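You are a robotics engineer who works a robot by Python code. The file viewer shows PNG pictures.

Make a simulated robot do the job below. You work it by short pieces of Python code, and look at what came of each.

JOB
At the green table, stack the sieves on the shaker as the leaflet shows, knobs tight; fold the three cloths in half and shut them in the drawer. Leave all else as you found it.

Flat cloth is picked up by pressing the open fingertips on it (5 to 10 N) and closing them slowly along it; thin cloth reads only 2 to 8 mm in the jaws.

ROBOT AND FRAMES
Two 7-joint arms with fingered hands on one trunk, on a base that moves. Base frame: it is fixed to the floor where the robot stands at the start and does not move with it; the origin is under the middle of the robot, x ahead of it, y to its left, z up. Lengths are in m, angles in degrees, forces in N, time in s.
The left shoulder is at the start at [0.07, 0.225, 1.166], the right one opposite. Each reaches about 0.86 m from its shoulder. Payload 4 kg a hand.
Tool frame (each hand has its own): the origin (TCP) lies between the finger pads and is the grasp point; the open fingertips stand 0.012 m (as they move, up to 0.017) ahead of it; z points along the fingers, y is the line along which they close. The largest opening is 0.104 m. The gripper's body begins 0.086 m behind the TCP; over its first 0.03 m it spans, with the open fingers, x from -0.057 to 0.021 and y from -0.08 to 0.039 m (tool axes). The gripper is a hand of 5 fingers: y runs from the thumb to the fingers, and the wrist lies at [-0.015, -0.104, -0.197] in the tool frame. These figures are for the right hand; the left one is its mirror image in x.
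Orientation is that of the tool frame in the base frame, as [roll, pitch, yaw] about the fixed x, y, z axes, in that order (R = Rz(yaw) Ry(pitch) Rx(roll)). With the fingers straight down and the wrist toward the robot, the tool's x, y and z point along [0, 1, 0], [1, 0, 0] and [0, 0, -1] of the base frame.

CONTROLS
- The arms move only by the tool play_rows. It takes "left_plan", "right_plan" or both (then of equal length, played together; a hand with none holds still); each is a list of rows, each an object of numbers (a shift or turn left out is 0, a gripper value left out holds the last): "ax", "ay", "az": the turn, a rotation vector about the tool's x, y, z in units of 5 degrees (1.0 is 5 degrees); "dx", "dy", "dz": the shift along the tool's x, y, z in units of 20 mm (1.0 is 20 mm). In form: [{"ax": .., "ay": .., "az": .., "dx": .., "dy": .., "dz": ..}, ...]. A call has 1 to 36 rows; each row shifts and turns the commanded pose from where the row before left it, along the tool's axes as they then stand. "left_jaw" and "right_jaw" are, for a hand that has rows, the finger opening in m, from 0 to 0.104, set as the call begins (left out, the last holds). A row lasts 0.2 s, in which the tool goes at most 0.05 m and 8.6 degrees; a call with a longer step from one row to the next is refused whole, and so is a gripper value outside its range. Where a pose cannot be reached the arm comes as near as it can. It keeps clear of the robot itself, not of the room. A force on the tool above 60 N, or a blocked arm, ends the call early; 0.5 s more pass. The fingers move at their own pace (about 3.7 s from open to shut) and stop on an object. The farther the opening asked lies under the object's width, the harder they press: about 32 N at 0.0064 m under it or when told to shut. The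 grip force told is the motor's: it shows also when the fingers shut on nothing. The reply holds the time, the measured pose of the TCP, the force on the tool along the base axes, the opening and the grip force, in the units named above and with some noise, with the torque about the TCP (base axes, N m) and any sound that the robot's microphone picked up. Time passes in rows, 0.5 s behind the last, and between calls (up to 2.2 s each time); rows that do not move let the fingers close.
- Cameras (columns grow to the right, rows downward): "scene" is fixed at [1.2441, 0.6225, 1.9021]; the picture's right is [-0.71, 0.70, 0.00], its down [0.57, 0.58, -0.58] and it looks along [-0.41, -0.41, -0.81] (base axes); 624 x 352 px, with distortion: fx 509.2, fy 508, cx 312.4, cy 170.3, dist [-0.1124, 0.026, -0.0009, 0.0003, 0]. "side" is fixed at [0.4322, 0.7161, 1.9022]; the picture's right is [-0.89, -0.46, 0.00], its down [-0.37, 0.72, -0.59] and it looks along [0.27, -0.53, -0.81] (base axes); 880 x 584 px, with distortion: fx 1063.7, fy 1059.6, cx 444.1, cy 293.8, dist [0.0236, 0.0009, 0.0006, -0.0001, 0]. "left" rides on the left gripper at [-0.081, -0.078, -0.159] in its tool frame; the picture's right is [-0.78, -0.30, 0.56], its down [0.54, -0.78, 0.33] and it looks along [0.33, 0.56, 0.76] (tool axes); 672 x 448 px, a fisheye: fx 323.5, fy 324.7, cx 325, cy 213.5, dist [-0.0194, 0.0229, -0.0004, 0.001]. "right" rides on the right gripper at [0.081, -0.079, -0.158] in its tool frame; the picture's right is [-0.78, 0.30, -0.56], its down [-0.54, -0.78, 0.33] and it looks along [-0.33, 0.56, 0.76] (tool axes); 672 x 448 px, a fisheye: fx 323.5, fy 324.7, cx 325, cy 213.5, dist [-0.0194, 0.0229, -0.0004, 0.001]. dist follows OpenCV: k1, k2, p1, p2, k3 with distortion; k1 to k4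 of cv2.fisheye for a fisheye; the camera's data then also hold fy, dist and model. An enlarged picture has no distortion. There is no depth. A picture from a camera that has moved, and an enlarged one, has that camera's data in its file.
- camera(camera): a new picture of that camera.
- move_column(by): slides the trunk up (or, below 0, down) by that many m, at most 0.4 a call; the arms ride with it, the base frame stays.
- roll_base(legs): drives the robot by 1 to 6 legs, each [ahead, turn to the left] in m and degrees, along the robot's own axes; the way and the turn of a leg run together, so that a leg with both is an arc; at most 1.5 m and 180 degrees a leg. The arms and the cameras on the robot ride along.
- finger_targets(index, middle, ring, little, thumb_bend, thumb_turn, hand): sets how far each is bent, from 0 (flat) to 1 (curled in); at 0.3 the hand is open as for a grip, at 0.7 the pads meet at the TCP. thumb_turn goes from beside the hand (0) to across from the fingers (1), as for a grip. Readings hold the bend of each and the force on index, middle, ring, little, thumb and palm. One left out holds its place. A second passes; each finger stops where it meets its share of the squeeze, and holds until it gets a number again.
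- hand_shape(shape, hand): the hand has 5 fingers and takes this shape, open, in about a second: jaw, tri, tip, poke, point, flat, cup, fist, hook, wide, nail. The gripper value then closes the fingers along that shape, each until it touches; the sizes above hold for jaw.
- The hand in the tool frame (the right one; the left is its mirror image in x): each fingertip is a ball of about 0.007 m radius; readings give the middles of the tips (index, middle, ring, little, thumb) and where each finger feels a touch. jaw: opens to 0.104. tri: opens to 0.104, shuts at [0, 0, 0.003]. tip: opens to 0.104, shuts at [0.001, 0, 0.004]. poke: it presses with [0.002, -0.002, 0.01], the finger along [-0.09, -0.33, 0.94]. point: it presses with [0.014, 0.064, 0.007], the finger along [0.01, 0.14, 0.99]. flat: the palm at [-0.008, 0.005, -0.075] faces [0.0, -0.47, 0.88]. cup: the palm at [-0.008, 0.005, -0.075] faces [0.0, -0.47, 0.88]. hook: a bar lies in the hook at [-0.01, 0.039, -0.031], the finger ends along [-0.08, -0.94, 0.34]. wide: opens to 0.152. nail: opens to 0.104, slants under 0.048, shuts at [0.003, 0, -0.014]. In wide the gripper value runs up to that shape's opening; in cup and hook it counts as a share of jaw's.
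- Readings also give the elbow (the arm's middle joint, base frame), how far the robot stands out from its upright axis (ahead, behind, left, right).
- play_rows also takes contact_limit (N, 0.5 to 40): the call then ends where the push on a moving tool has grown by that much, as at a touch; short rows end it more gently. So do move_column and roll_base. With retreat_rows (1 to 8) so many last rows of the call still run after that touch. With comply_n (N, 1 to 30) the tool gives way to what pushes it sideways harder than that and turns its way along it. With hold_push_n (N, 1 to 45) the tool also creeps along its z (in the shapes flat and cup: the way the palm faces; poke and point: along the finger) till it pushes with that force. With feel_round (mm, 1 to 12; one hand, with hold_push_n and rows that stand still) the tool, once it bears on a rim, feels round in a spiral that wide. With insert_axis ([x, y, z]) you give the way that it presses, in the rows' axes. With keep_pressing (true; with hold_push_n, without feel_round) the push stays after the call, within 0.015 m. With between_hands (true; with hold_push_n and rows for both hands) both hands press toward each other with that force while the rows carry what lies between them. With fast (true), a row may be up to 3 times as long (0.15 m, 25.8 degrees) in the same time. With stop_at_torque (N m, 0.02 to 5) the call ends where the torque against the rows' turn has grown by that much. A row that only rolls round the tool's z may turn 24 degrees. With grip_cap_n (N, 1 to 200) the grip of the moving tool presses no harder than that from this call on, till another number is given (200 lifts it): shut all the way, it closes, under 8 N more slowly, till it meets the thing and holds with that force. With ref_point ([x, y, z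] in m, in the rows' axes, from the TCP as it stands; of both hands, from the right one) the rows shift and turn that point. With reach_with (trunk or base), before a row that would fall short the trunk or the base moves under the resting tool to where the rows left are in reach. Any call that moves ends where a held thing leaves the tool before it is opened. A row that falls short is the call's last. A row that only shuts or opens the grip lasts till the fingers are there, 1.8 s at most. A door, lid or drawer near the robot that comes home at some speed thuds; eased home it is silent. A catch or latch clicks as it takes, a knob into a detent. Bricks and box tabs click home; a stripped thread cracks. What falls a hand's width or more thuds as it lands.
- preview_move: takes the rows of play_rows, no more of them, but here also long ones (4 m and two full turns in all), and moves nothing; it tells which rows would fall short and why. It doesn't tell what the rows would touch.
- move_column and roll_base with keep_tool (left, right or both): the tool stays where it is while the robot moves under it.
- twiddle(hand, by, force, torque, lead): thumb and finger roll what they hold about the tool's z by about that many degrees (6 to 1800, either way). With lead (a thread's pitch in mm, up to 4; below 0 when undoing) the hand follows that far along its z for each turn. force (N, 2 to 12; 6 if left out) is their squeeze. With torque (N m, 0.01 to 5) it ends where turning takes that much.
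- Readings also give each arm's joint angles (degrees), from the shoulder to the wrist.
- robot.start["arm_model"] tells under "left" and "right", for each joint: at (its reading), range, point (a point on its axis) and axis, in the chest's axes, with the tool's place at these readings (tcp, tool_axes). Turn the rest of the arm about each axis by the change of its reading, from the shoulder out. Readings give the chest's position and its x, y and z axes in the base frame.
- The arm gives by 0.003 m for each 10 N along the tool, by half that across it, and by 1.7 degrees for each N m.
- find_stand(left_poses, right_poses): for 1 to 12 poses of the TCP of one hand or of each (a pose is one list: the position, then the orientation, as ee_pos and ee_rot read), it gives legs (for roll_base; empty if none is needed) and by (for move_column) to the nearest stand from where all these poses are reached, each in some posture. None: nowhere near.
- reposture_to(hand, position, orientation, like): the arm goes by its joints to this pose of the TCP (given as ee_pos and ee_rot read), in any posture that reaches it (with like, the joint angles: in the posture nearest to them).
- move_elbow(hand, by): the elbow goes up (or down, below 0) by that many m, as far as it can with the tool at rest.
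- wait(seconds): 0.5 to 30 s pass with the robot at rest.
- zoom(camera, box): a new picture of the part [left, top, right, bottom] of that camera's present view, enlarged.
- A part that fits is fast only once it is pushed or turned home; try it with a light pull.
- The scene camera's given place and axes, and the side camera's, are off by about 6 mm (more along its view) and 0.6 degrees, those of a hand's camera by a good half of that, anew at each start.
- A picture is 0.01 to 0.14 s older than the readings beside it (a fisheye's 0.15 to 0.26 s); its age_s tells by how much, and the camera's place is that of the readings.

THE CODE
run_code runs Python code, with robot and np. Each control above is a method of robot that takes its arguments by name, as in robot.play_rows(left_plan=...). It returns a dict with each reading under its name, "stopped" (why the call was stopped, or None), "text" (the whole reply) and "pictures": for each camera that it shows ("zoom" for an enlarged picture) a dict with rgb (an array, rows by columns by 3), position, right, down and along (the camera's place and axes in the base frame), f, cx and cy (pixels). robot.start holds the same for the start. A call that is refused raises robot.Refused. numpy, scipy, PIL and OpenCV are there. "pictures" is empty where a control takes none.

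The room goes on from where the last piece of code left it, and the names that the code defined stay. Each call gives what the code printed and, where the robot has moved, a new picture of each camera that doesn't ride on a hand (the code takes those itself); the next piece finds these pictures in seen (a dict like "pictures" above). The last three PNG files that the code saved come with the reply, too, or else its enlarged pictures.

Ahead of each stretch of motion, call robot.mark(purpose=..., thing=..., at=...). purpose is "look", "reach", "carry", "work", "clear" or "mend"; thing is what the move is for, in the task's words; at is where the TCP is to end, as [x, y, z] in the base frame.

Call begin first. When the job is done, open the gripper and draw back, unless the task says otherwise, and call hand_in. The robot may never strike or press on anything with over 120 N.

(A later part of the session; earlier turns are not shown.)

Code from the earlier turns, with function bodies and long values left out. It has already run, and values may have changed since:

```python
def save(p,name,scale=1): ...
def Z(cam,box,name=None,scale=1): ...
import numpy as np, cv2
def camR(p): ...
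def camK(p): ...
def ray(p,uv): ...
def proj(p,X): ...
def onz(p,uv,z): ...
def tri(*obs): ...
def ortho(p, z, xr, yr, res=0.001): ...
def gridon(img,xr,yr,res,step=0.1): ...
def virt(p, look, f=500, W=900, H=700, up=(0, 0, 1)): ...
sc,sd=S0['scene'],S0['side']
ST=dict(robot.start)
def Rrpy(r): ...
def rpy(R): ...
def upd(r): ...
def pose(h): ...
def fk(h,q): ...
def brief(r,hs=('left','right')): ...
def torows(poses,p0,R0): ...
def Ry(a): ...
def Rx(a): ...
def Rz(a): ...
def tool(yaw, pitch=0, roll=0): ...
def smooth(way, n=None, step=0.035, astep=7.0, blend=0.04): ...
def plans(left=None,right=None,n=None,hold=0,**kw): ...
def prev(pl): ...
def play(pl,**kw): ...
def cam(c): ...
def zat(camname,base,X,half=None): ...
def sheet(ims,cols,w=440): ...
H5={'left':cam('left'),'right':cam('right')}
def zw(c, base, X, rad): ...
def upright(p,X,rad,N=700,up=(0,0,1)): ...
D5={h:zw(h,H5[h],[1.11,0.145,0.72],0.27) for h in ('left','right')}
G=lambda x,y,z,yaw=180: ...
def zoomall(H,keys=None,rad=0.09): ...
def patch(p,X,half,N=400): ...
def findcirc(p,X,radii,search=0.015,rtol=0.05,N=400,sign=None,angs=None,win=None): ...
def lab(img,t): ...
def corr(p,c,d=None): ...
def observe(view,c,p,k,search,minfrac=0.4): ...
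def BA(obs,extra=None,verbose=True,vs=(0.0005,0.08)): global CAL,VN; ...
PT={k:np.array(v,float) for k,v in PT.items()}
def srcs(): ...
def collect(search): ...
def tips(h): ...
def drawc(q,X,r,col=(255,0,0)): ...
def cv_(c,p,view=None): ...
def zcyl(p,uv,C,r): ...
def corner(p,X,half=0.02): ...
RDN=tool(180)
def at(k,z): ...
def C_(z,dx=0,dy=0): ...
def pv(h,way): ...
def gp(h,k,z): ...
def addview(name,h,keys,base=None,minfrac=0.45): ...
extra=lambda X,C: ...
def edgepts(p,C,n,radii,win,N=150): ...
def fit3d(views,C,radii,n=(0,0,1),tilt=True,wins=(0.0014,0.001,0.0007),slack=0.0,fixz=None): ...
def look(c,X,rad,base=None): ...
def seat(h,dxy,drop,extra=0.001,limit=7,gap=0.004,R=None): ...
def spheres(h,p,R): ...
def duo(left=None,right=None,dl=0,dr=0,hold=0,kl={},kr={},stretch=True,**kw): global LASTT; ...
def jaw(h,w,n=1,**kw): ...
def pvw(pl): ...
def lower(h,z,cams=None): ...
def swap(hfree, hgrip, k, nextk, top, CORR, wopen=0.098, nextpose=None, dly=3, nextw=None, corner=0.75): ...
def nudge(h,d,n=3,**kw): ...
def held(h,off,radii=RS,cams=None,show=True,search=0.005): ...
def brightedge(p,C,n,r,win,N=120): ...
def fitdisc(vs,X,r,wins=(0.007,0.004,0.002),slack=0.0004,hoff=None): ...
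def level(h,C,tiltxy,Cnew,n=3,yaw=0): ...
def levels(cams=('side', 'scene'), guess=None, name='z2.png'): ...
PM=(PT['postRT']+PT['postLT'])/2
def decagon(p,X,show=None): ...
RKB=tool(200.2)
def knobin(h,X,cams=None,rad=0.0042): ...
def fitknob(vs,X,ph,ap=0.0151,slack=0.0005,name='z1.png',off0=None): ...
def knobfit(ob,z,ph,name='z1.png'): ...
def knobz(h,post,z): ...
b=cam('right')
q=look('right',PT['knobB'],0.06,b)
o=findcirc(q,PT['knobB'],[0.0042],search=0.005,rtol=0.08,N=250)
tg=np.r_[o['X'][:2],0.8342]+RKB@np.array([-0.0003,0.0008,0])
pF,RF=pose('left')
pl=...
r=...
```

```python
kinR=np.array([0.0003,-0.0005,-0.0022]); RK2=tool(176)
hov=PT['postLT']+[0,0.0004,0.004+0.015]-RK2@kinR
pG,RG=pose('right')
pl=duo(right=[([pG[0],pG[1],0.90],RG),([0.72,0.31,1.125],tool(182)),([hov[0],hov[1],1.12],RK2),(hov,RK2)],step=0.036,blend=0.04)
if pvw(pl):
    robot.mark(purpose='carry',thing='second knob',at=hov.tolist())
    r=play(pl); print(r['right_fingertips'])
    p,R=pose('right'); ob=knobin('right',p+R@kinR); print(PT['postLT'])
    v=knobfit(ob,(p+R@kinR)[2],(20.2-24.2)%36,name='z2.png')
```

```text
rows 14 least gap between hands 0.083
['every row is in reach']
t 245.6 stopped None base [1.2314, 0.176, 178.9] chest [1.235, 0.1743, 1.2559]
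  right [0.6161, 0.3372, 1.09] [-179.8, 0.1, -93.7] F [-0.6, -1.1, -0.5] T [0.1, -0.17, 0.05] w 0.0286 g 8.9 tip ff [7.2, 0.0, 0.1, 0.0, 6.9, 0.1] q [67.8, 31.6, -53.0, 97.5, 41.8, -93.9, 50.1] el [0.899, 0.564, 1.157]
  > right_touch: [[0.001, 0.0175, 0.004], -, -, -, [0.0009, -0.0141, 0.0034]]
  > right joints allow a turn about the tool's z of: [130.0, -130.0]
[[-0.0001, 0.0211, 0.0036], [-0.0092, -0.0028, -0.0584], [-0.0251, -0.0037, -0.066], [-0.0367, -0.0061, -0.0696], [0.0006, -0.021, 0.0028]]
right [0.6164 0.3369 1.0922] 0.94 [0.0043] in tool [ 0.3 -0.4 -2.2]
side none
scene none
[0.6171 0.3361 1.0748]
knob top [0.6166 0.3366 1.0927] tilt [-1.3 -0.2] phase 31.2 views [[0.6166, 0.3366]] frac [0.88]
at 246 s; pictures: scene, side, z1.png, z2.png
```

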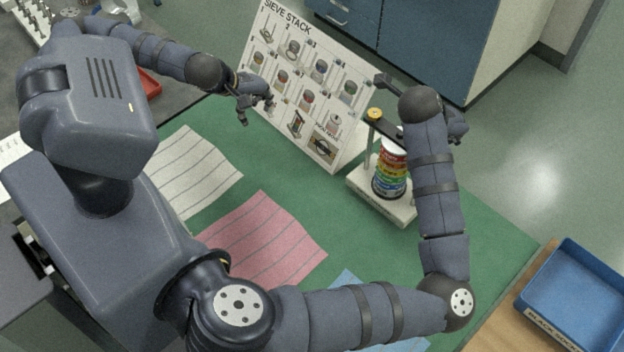

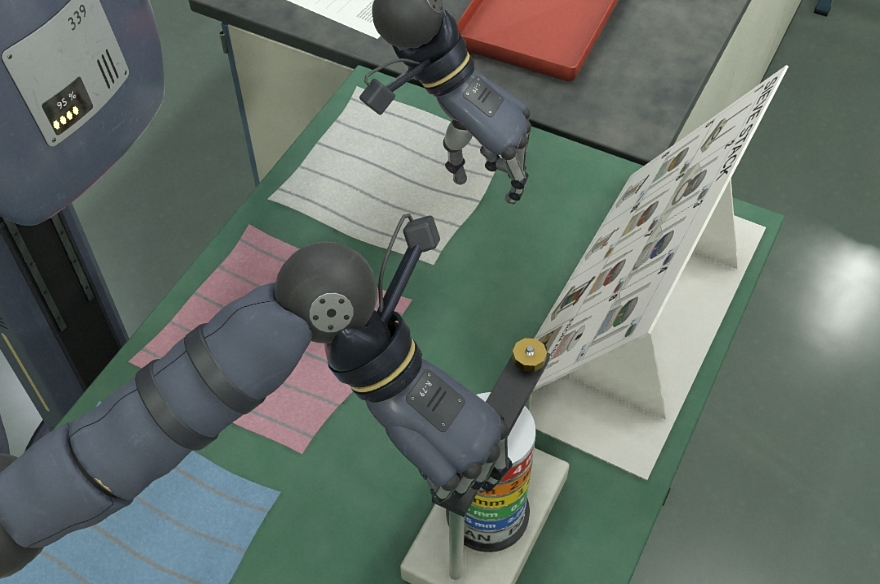

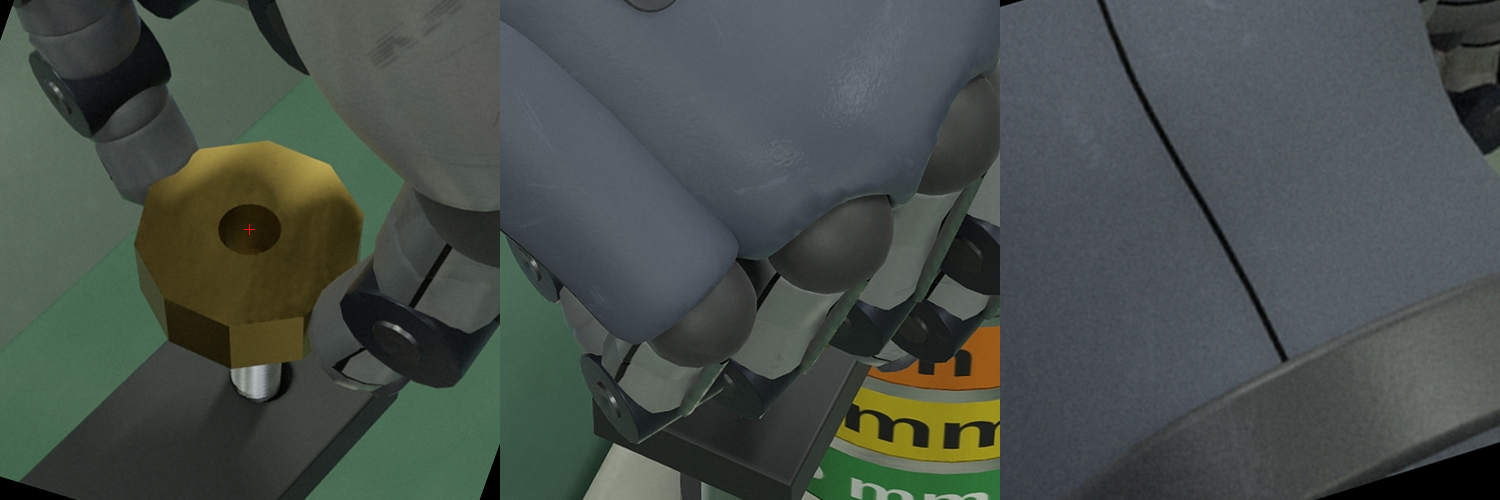

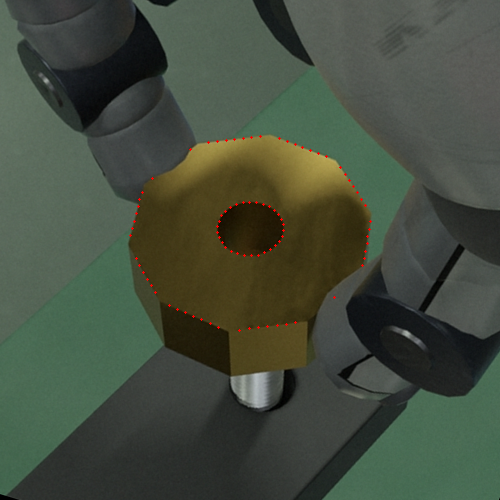

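```python
b=cam('right')
q=look('right',PT['postRT'],0.035,b); o=findcirc(q,PT['postRT'],[0.003],search=0.003,rtol=0.1,N=200); print('postR tip in right cam',o['X'],o['frac'],o['r'],(o['X']-PT['postRT'])*1000)
X=np.r_[PT['postLT'][:2],1.065]; U=upright(look('right',X,0.04,b),X,0.025,900)
for z in (1.0543,1.06,1.0748,1.0925):
    a=np.linspace(0,2*np.pi,80); uv=proj(U,np.c_[X[0]+0.004*np.cos(a),X[1]+0.004*np.sin(a),np.full(80,z)])
    for u in uv[::2]: cv2.circle(U['rgb'],(int(round(u[0])),int(round(u[1]))),1,(255,0,0),-1)
save(U,'z1.png'); print(U['right'])
save(upright(q,PT['postRT']-[0,0,0.012],0.03,700),'z2.png')
```

```text
postR tip in right cam [0.6181 0.1879 1.0746] 0.9666666666666667 [0.003] [0.4462 1.8588 0.    ]
[ 0.7542  0.6566 -0.    ]
at 246 s; pictures: z1.png, z2.png
```

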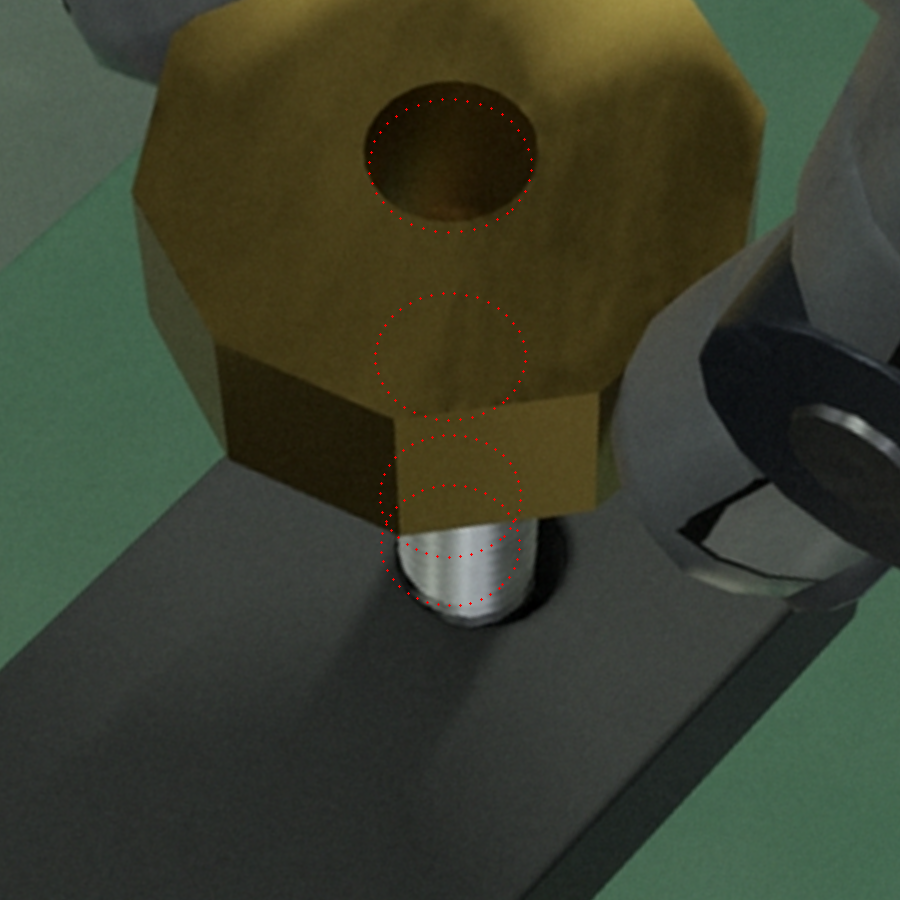

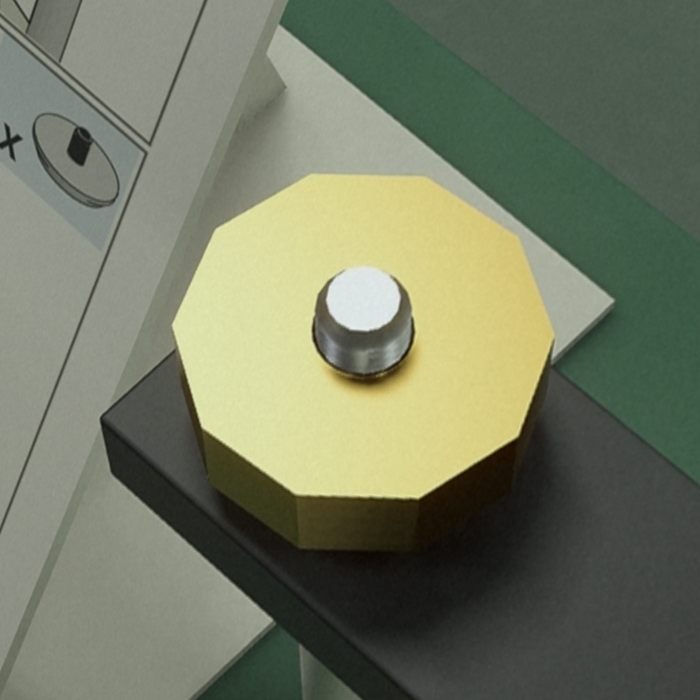

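```python
THING='second knob'
p,R=pose('right'); f0=np.array(ST['right_contact_force'])
zs=[0.0005,0.002,0.0035,0.005,0.007,0.010,0.013,0.0155,0.0175,0.019,0.0203,0.021]
way=[(p+[0.0010,0.0003,-z],R) for z in zs]
robot.mark(purpose='carry',thing=THING,at=way[-1][0].tolist())
r=play({'right_plan':torows(way,p,R)},contact_limit=5); print('down',p[2]-r['right_ee_pos'][2],np.array(r['right_contact_force'])-f0,r['right_fingertips'])
p,R=pose('right'); X=p+R@kinR
v=fitknob([look('right',X,0.04)],X,31.2)
```

```text
t 248.1 stopped None base [1.2314, 0.176, 178.9] chest [1.235, 0.1744, 1.2559]
  right [0.6162, 0.3373, 1.0717] [-180.0, 0.0, -93.7] F [-0.2, -0.1, 3.6] T [0.15, -0.13, 0.18] w 0.0293 g 9.1 tip ff [7.9, 0.0, 0.1, 0.0, 8.4, 0.0] q [65.6, 32.0, -53.6, 97.9, 40.3, -92.1, 50.6] el [0.904, 0.566, 1.148]
  > right_touch: [[0.0015, 0.0152, 0.0038], -, -, -, [0.0011, -0.0156, 0.0028]]
  > right joints allow a turn about the tool's z of: [130.0, -140.0]
down 0.018299999999999983 [0.4 1.  4.1] [[-0.0001, 0.0211, 0.0036], [-0.0086, -0.0028, -0.0587], [-0.0251, -0.0037, -0.066], [-0.0367, -0.0061, -0.0696], [0.0006, -0.021, 0.0028]]
knob top [0.6172 0.3368 1.0745] tilt [ 0.2 -0.4] phase 31.6 views [[0.6172, 0.3368]] frac [0.76]
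at 248 s; pictures: scene, side, z1.png
```

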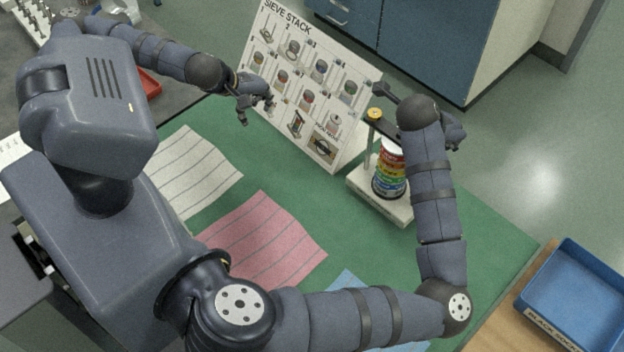

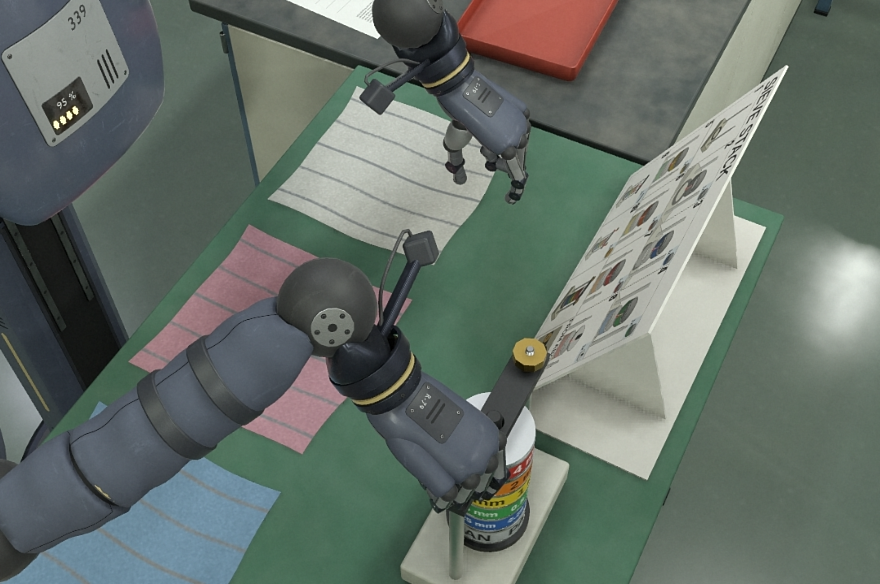

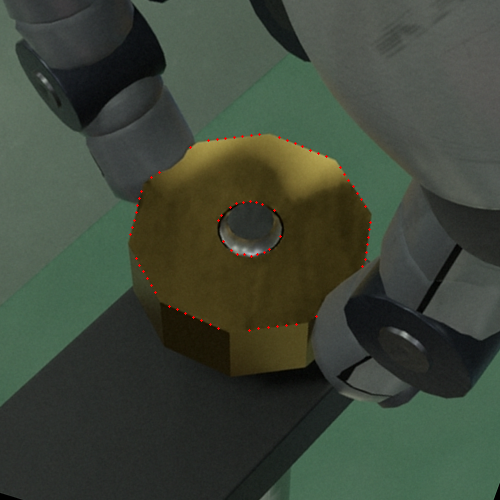

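```python
robot.mark(purpose='work',thing='second knob',at=(pose('right')[0]-[0,0,0.004]).tolist())
r=upd(robot.twiddle(hand='right',by=1300,lead=1.25,force=12)); brief(r,['right']); print(r['right_fingertips'])
X=np.array([0.6172,0.3368,1.0705]); q=look('right',X,0.04); ph,_=decagon(q,X)
v=fitknob([q],X,ph)
```

```text
t 307.4 stopped None base [1.2314, 0.176, 178.9] chest [1.2348, 0.1744, 1.2558]
  right [0.6165, 0.3372, 1.0655] [-180.0, 0.0, -93.7] F [0.1, -1.2, 0.1] T [0.23, -0.13, -0.2] w 0.0385 g 0.1 tip ff [0.0, 0.1, 0.1, 0.0, 0.0, 0.1] q [64.9, 32.1, -53.7, 98.0, 39.9, -91.5, 50.9] el [0.905, 0.566, 1.145]
  > fingers rolled: 1205.0
  > strokes: 30
[[-0.0015, 0.0261, 0.0035], [-0.0091, -0.0011, -0.0509], [-0.0255, -0.0062, -0.0593], [-0.0373, -0.0073, -0.0651], [0.0008, -0.0251, 0.0021]]
knob top [0.6175 0.3366 1.0716] tilt [-0.1 -0. ] phase 6.3 views [[0.6175, 0.3366]] frac [0.79]
at 307 s; pictures: scene, side, z1.png
```

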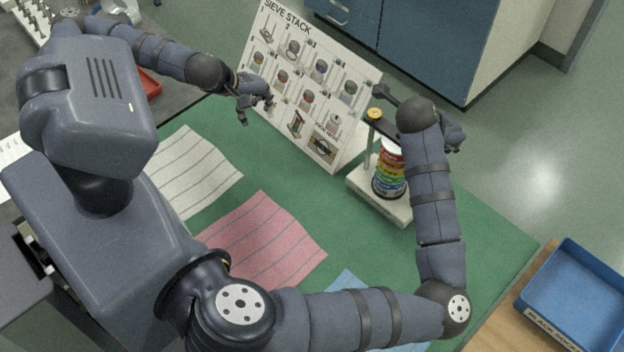

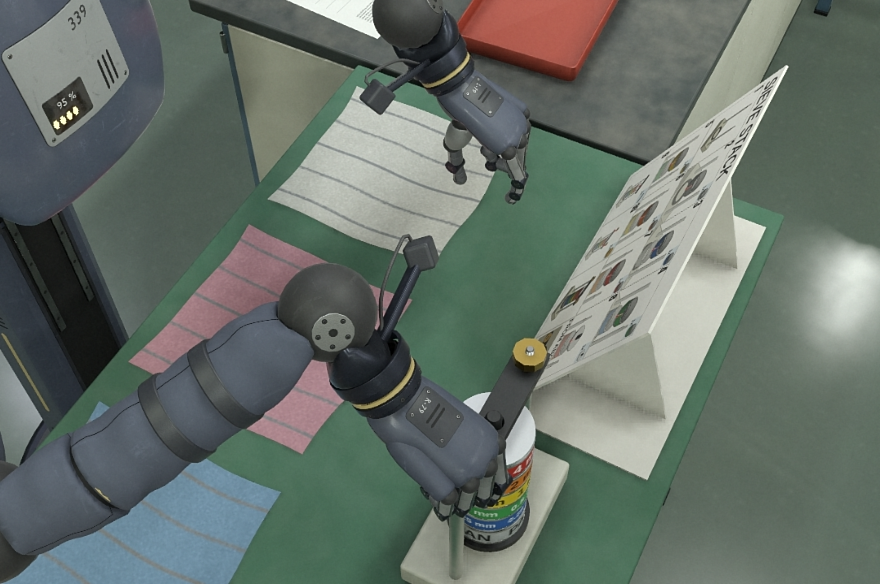

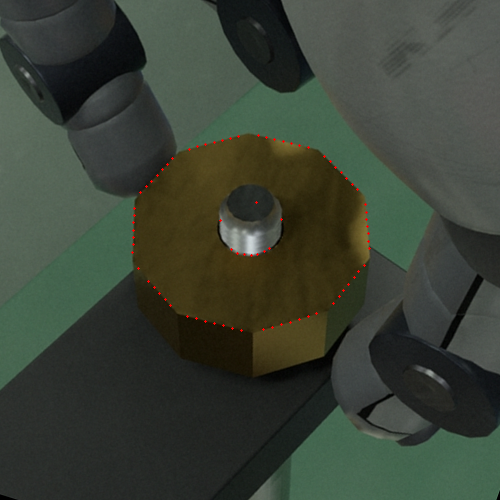

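```python
robot.mark(purpose='work',thing='second knob',at=ST['right_ee_pos'])
r=upd(robot.twiddle(hand='right',by=240,lead=1.25,force=12,torque=0.35)); brief(r,['right']); print(r['right_fingertips'])
X=np.array([0.6175,0.3366,1.071]); q=look('right',X,0.04); ph,_=decagon(q,X)
v=fitknob([q],X,ph)
```

```text
t 336.3 stopped None base [1.2314, 0.176, 178.9] chest [1.2346, 0.1742, 1.2562]
  right [0.6205, 0.3368, 1.066] [179.9, 0.0, -125.2] F [0.3, -0.3, -0.6] T [0.13, 0.08, -0.06] w 0.0358 g 0.0 tip ff [0.5, 0.0, 0.0, 0.0, 0.0, 0.0] q [98.0, 29.8, -99.7, 93.7, 59.8, -89.5, 99.5] el [0.877, 0.552, 1.2941]
  > left_mean force: [-1.3, 0.79, 0.28]
  > right_mean force: [1.17, 0.14, -0.35]
  > right_touch: [[0.0017, 0.019, 0.0048], -, -, -, -]
  > fingers rolled: 240.0
  > strokes: 6
[[0.0, 0.025, 0.0035], [-0.0081, -0.0046, -0.0497], [-0.0253, -0.0061, -0.0606], [-0.0371, -0.008, -0.066], [-0.0012, -0.0242, 0.0023]]
knob top [0.6169 0.3363 1.071 ] tilt [ 0.1 -0.6] phase 5.4 views [[0.6169, 0.3363]] frac [0.82]
at 336 s; pictures: scene, side, z1.png
```

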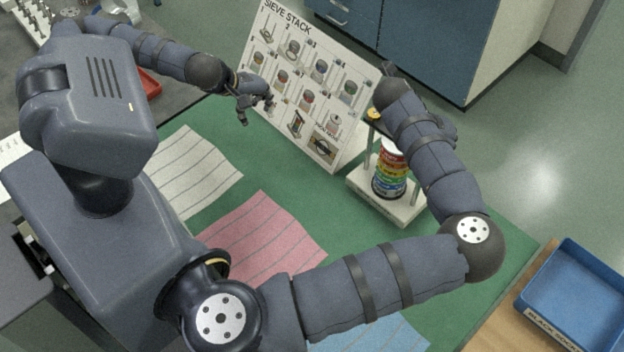

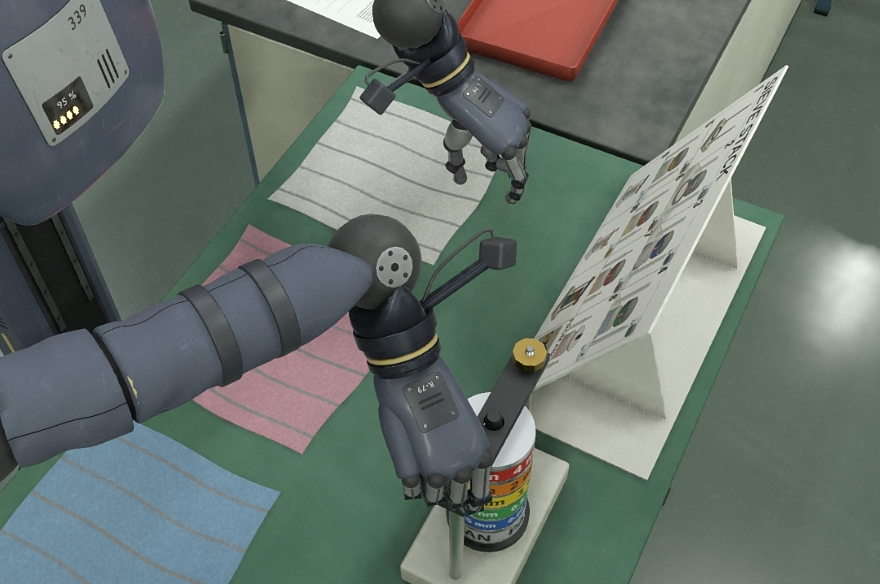

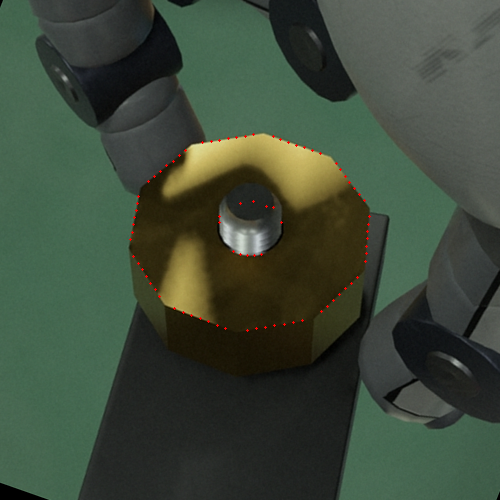

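```python
ph0=np.degrees(v[5])%36; q0=q
p,R=pose('right'); tg=np.array([0.6169,0.3365,1.0665])
robot.mark(purpose='work',thing='second knob',at=tg.tolist())
r=play({'right_plan':torows([(p+(tg-p)*0.5,R),(tg,R)],p,R)})
r=upd(robot.twiddle(hand='right',by=20,force=12)); brief(r,['right']); print(r['right_fingertips'])
X=np.array([0.6169,0.3363,1.071]); q=look('right',X,0.04); ph,_=decagon(q,X)
v=fitknob([q],X,ph); print('phase before',ph0)
```

```text
t 337.2 stopped None base [1.2314, 0.176, 178.9] chest [1.2348, 0.1743, 1.2562]
  right [0.6178, 0.336, 1.0663] [179.9, 0.0, -125.2] F [0.8, -1.0, -0.4] T [0.24, 0.05, -0.02] w 0.0355 g 0.0 tip ff [0.0, 0.0, 0.0, 0.0, 0.0, 0.0] q [97.9, 29.4, -99.6, 93.0, 59.8, -89.3, 99.1] el [0.876, 0.55, 1.294]
  > right joints allow a turn about the tool's z of: [100.0, -170.0]
t 344.5 stopped it turns too hard, or the strokes slip, at about 0.30 N m base [1.2314, 0.176, 178.9] chest [1.2348, 0.1742, 1.2562]
  right [0.6173, 0.3363, 1.0667] [179.9, 0.0, -125.3] F [-0.1, -1.1, 0.5] T [0.13, -0.06, -0.16] w 0.034 g 0.1 tip ff [0.0, 0.1, 0.0, 0.0, 0.0, 0.0] q [97.9, 29.4, -99.6, 92.8, 59.8, -89.3, 99.0] el [0.876, 0.55, 1.294]
  > left_mean force: [-0.89, 0.71, 0.21]
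  > right_mean force: [0.47, -0.31, -0.07]
  > fingers rolled: 12.0
  > strokes: 2
[[0.0072, 0.0236, 0.0042], [-0.0086, -0.0022, -0.0514], [-0.0252, -0.006, -0.0589], [-0.0365, -0.0074, -0.0647], [-0.0084, -0.0236, 0.003]]
knob top [0.6172 0.3359 1.0717] tilt [ 0.2 -0.3] phase 5.3 views [[0.6172, 0.3359]] frac [0.76]
phase before 5.429650046832615
at 345 s; pictures: scene, side, z1.png
```

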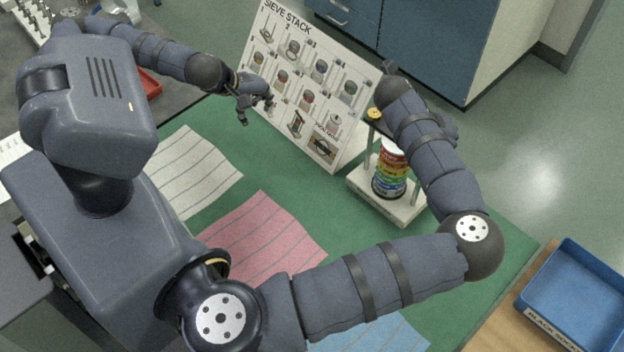

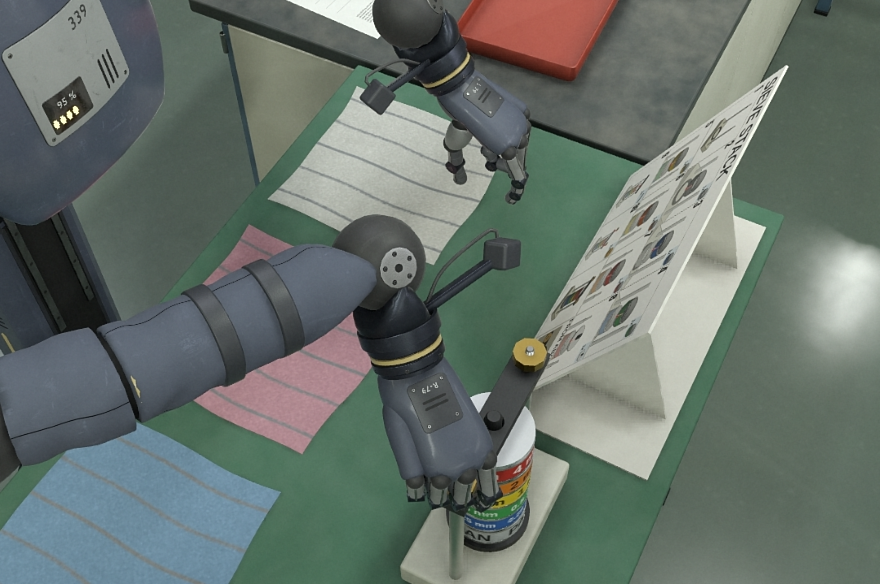

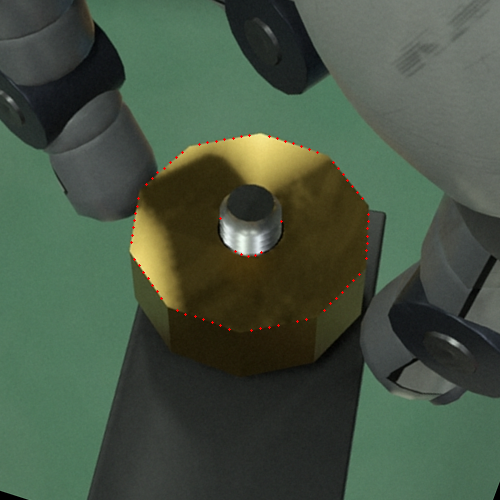

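```python
UL=upright(cv_('left',D5['left'],'L5'),[1.1,0.15,0.71],0.12,1000); UR=upright(cv_('right',D5['right'],'R5'),[1.1,0.15,0.71],0.12,1000)
g=lambda im:(255*(im/255.)**0.6).astype(np.uint8)
save(np.hstack([g(UL['rgb'])[250:750],g(UR['rgb'])[250:750]]),'z1.png')
xr=(0.78,1.16); yr=(-0.38,0.66)
a=gridon(ortho(cv_('left',H5['left'],'L5'),0.824,xr,yr,0.0007),xr,yr,0.0007,0.05); b=gridon(ortho(corr(sd,'side'),0.824,xr,yr,0.0007),xr,yr,0.0007,0.05)
save(np.vstack([a,b]),'z2.png')
```

```text
at 345 s; pictures: z1.png, z2.png
```

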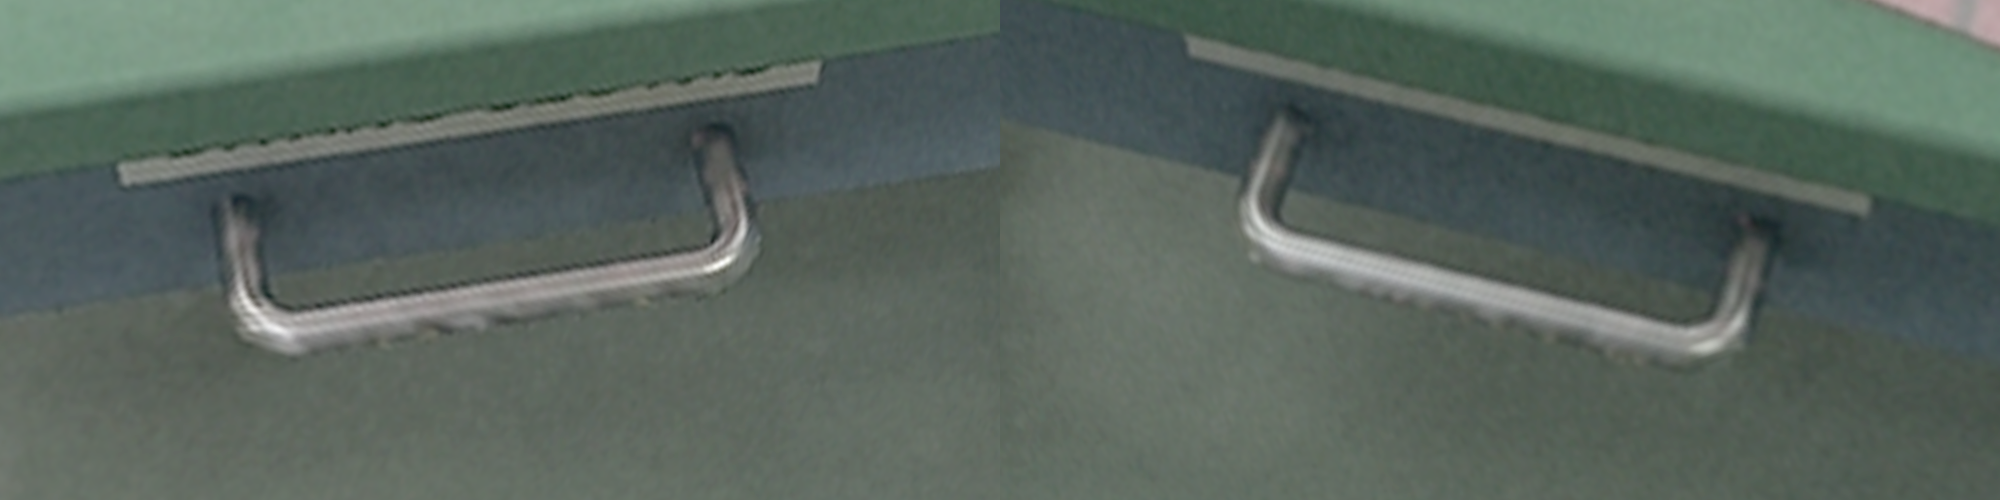

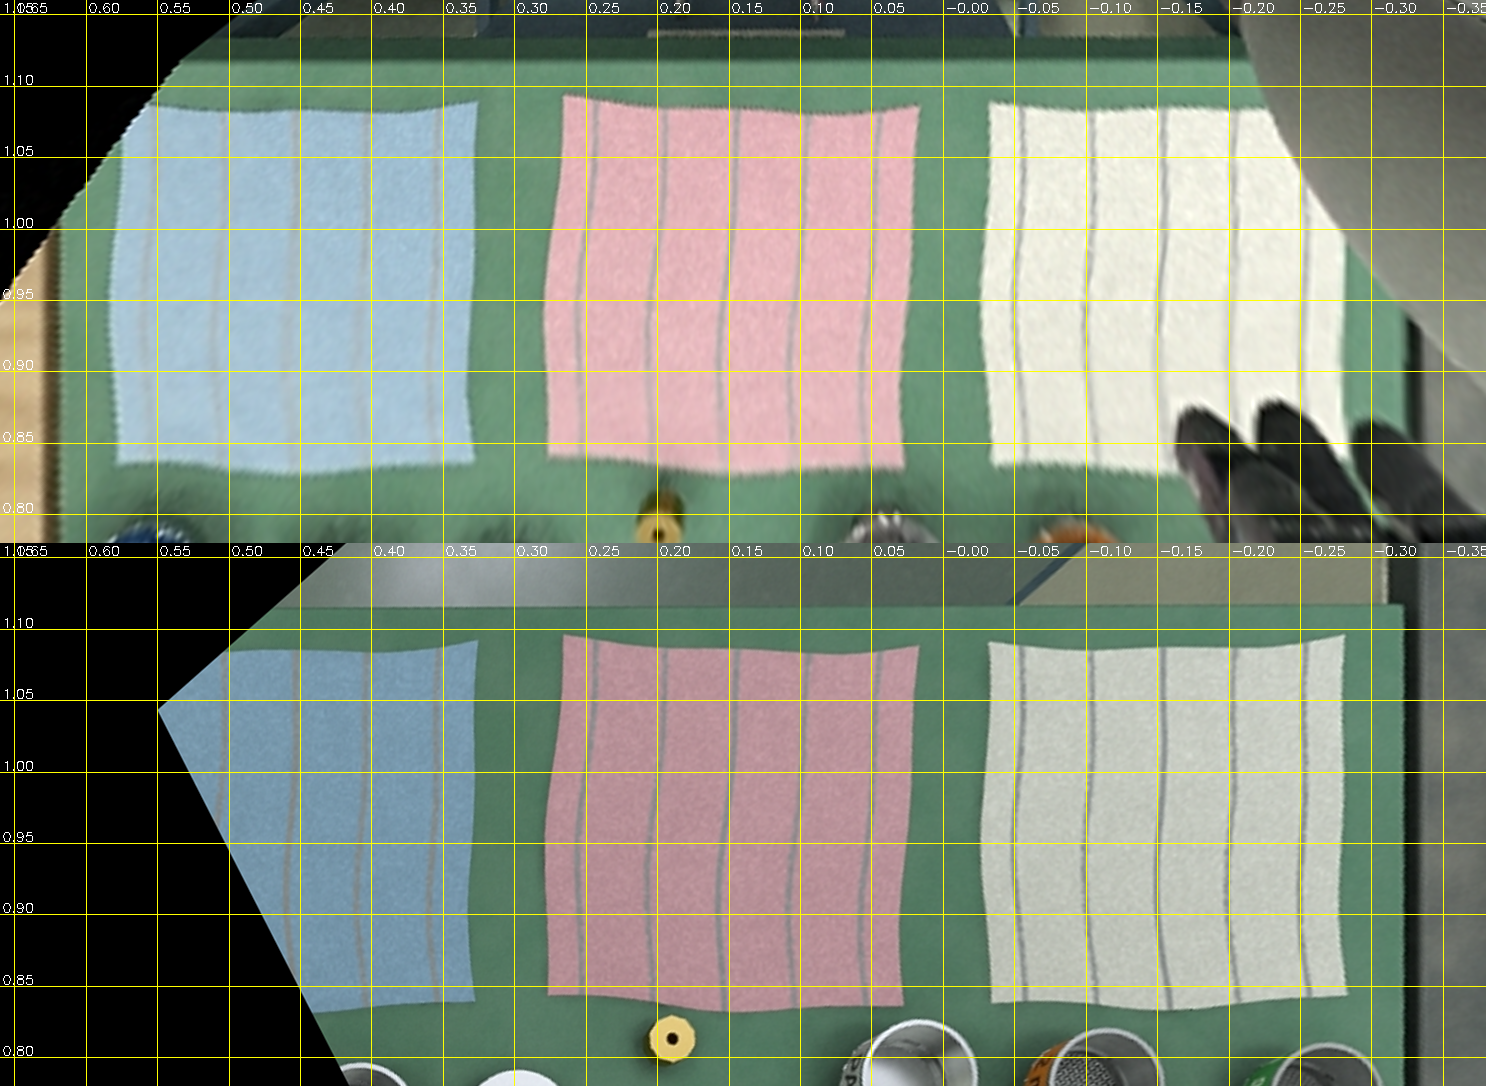

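```python
for n,a,b in [('rootL',(232,455),(292,366)),('rootR',(712,385),(758,475)),('labL',(123,436),(192,305)),('labR',(817,333),(868,466)),('bendL',(262,572),(262,478)),('bendR',(732,502),(722,592))]:
    X,e=tri((UL,a),(UR,b)); print(n,X,np.round(e,4))
def onx(p,uv,x):
    d=ray(p,uv); return p['position']+d*(x-p['position'][0])/d[0]
print('bar mid',onz(UL,(500,547),0.70),onz(UR,(490,543),0.70), onz(UL,(500,547),0.69),onz(UR,(490,543),0.69))
print('table lower edge',onx(UL,(500,355),1.118),'upper',onx(UL,(500,300),1.118),'front bottom',onx(UL,(480,492),1.075))
for pitch,yaw in ((75,180),(75,195)):
    print(robot.find_stand(right_poses=[[1.105,0.135,0.70]+list(rpy(tool(yaw,pitch))),[1.16,0.135,0.70]+list(rpy(tool(yaw,pitch)))])['text'])
```

```text
rootL [1.0731 0.0881 0.7044] [0.0003 0.0003]
rootR [1.0746 0.2078 0.7074] [0.0002 0.0002]
labL [1.0732 0.0633 0.7206] [0. 0.]
labR [1.0741 0.233  0.7224] [0.0001 0.0001]
bendL [1.1059 0.0912 0.7031] [0.0001 0.0001]
bendR [1.1049 0.2066 0.701 ] [0.0001 0.0001]
bar mid [1.1072 0.1487 0.7   ] [1.1066 0.1494 0.7   ] [1.1015 0.1497 0.69  ] [1.101  0.1477 0.69  ]
table lower edge [1.118  0.1468 0.7989] upper [1.118  0.1468 0.8185] front bottom [1.075  0.1492 0.6731]
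legs: [[0.0, -90.0], [-0.15, 0.0], [0.0, 90.0]]
by: -0.2
legs: [[-0.15, 0.0]]
by: -0.2
at 345 s; pictures: scene, side
```

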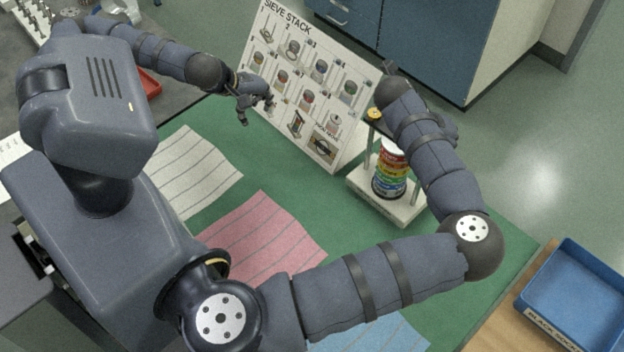

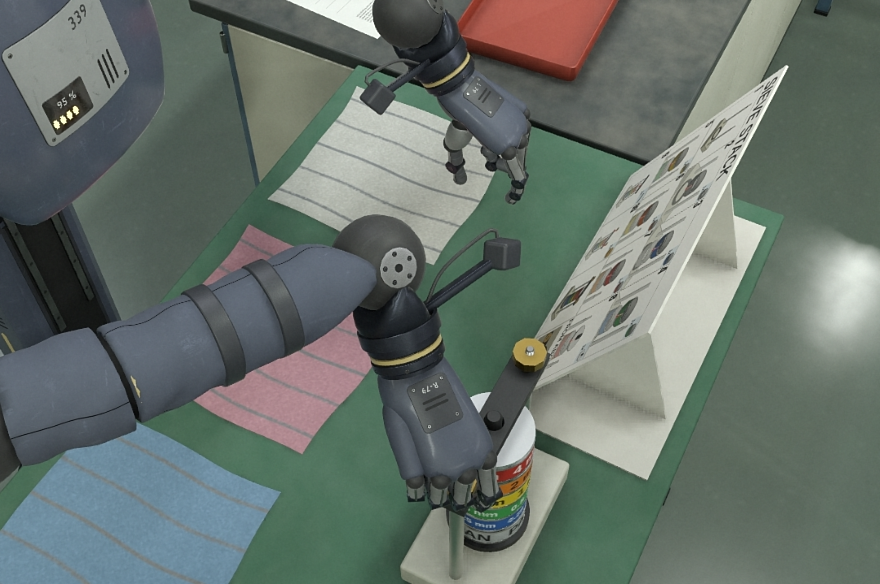

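```python
pF,RF=pose('right')
pl=duo(right=[([pF[0],pF[1],1.115],RF),([0.70,0.345,1.115],tool(165)),([0.79,0.35,1.04],tool(183,12))],left=[([0.775,-0.02,1.07],tool(175,5))],step=0.036,blend=0.03)
if pvw(pl):
    robot.mark(purpose='clear',thing='second knob',at=[0.79,0.35,1.04])
    r=play(pl,right_jaw=0.05)
    X=np.r_[PM[:2],1.03]
    save(sheet([upright(look(c,X,0.14),X,0.13,700)['rgb'] for c in ('side','scene','right','left')],2,700),'z2.png')
    for k in ('postRT','postLT'):
        X=np.r_[PT[k][:2],1.0695]; vs=[look(c,X,0.04) for c in ('side','scene')]; v=fitknob(vs,X,5.5,slack=0.0002)
```

```text
rows 9 least gap between hands 0.156
['every row is in reach']
t 346.8 stopped None base [1.2314, 0.176, 178.9] chest [1.2348, 0.1742, 1.2554]
  left [0.7754, -0.0196, 1.0699] [175.0, 0.2, -94.6] F [0.3, -0.1, 0.0] T [-0.05, 0.12, 0.06] w 0.048 g 0.1 tip ff [0.0, 0.1, 0.0, 0.1, 0.0, 0.0] q [82.0, 64.7, -80.7, 138.2, 49.6, -79.4, 72.1] el [0.999, -0.337, 1.236]
  right [0.7908, 0.3496, 1.0399] [167.8, -0.1, -87.0] F [-0.6, -1.2, -0.5] T [-0.04, 0.0, 0.08] w 0.0489 g 0.0 tip ff [0.1, 0.0, 0.0, 0.0, 0.1, 0.0] q [93.7, 58.5, -105.6, 143.2, 31.1, -77.4, 91.2] el [0.984, 0.675, 1.262]
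  > left joints allow a turn about the tool's z of: [240.0, -90.0]
  > right joints allow a turn about the tool's z of: [80.0, -250.0]
knob top [0.6177 0.1864 1.0695] tilt [0.7 1. ] phase 6.2 views [[0.6177, 0.1867], [0.6177, 0.1861]] frac [0.72, 0.61]
knob top [0.6172 0.3362 1.0696] tilt [0.7 1.1] phase 5.2 views [[0.6172, 0.3364], [0.6172, 0.336]] frac [0.74, 0.63]
at 347 s; pictures: scene, side, z2.png, z1.png
```

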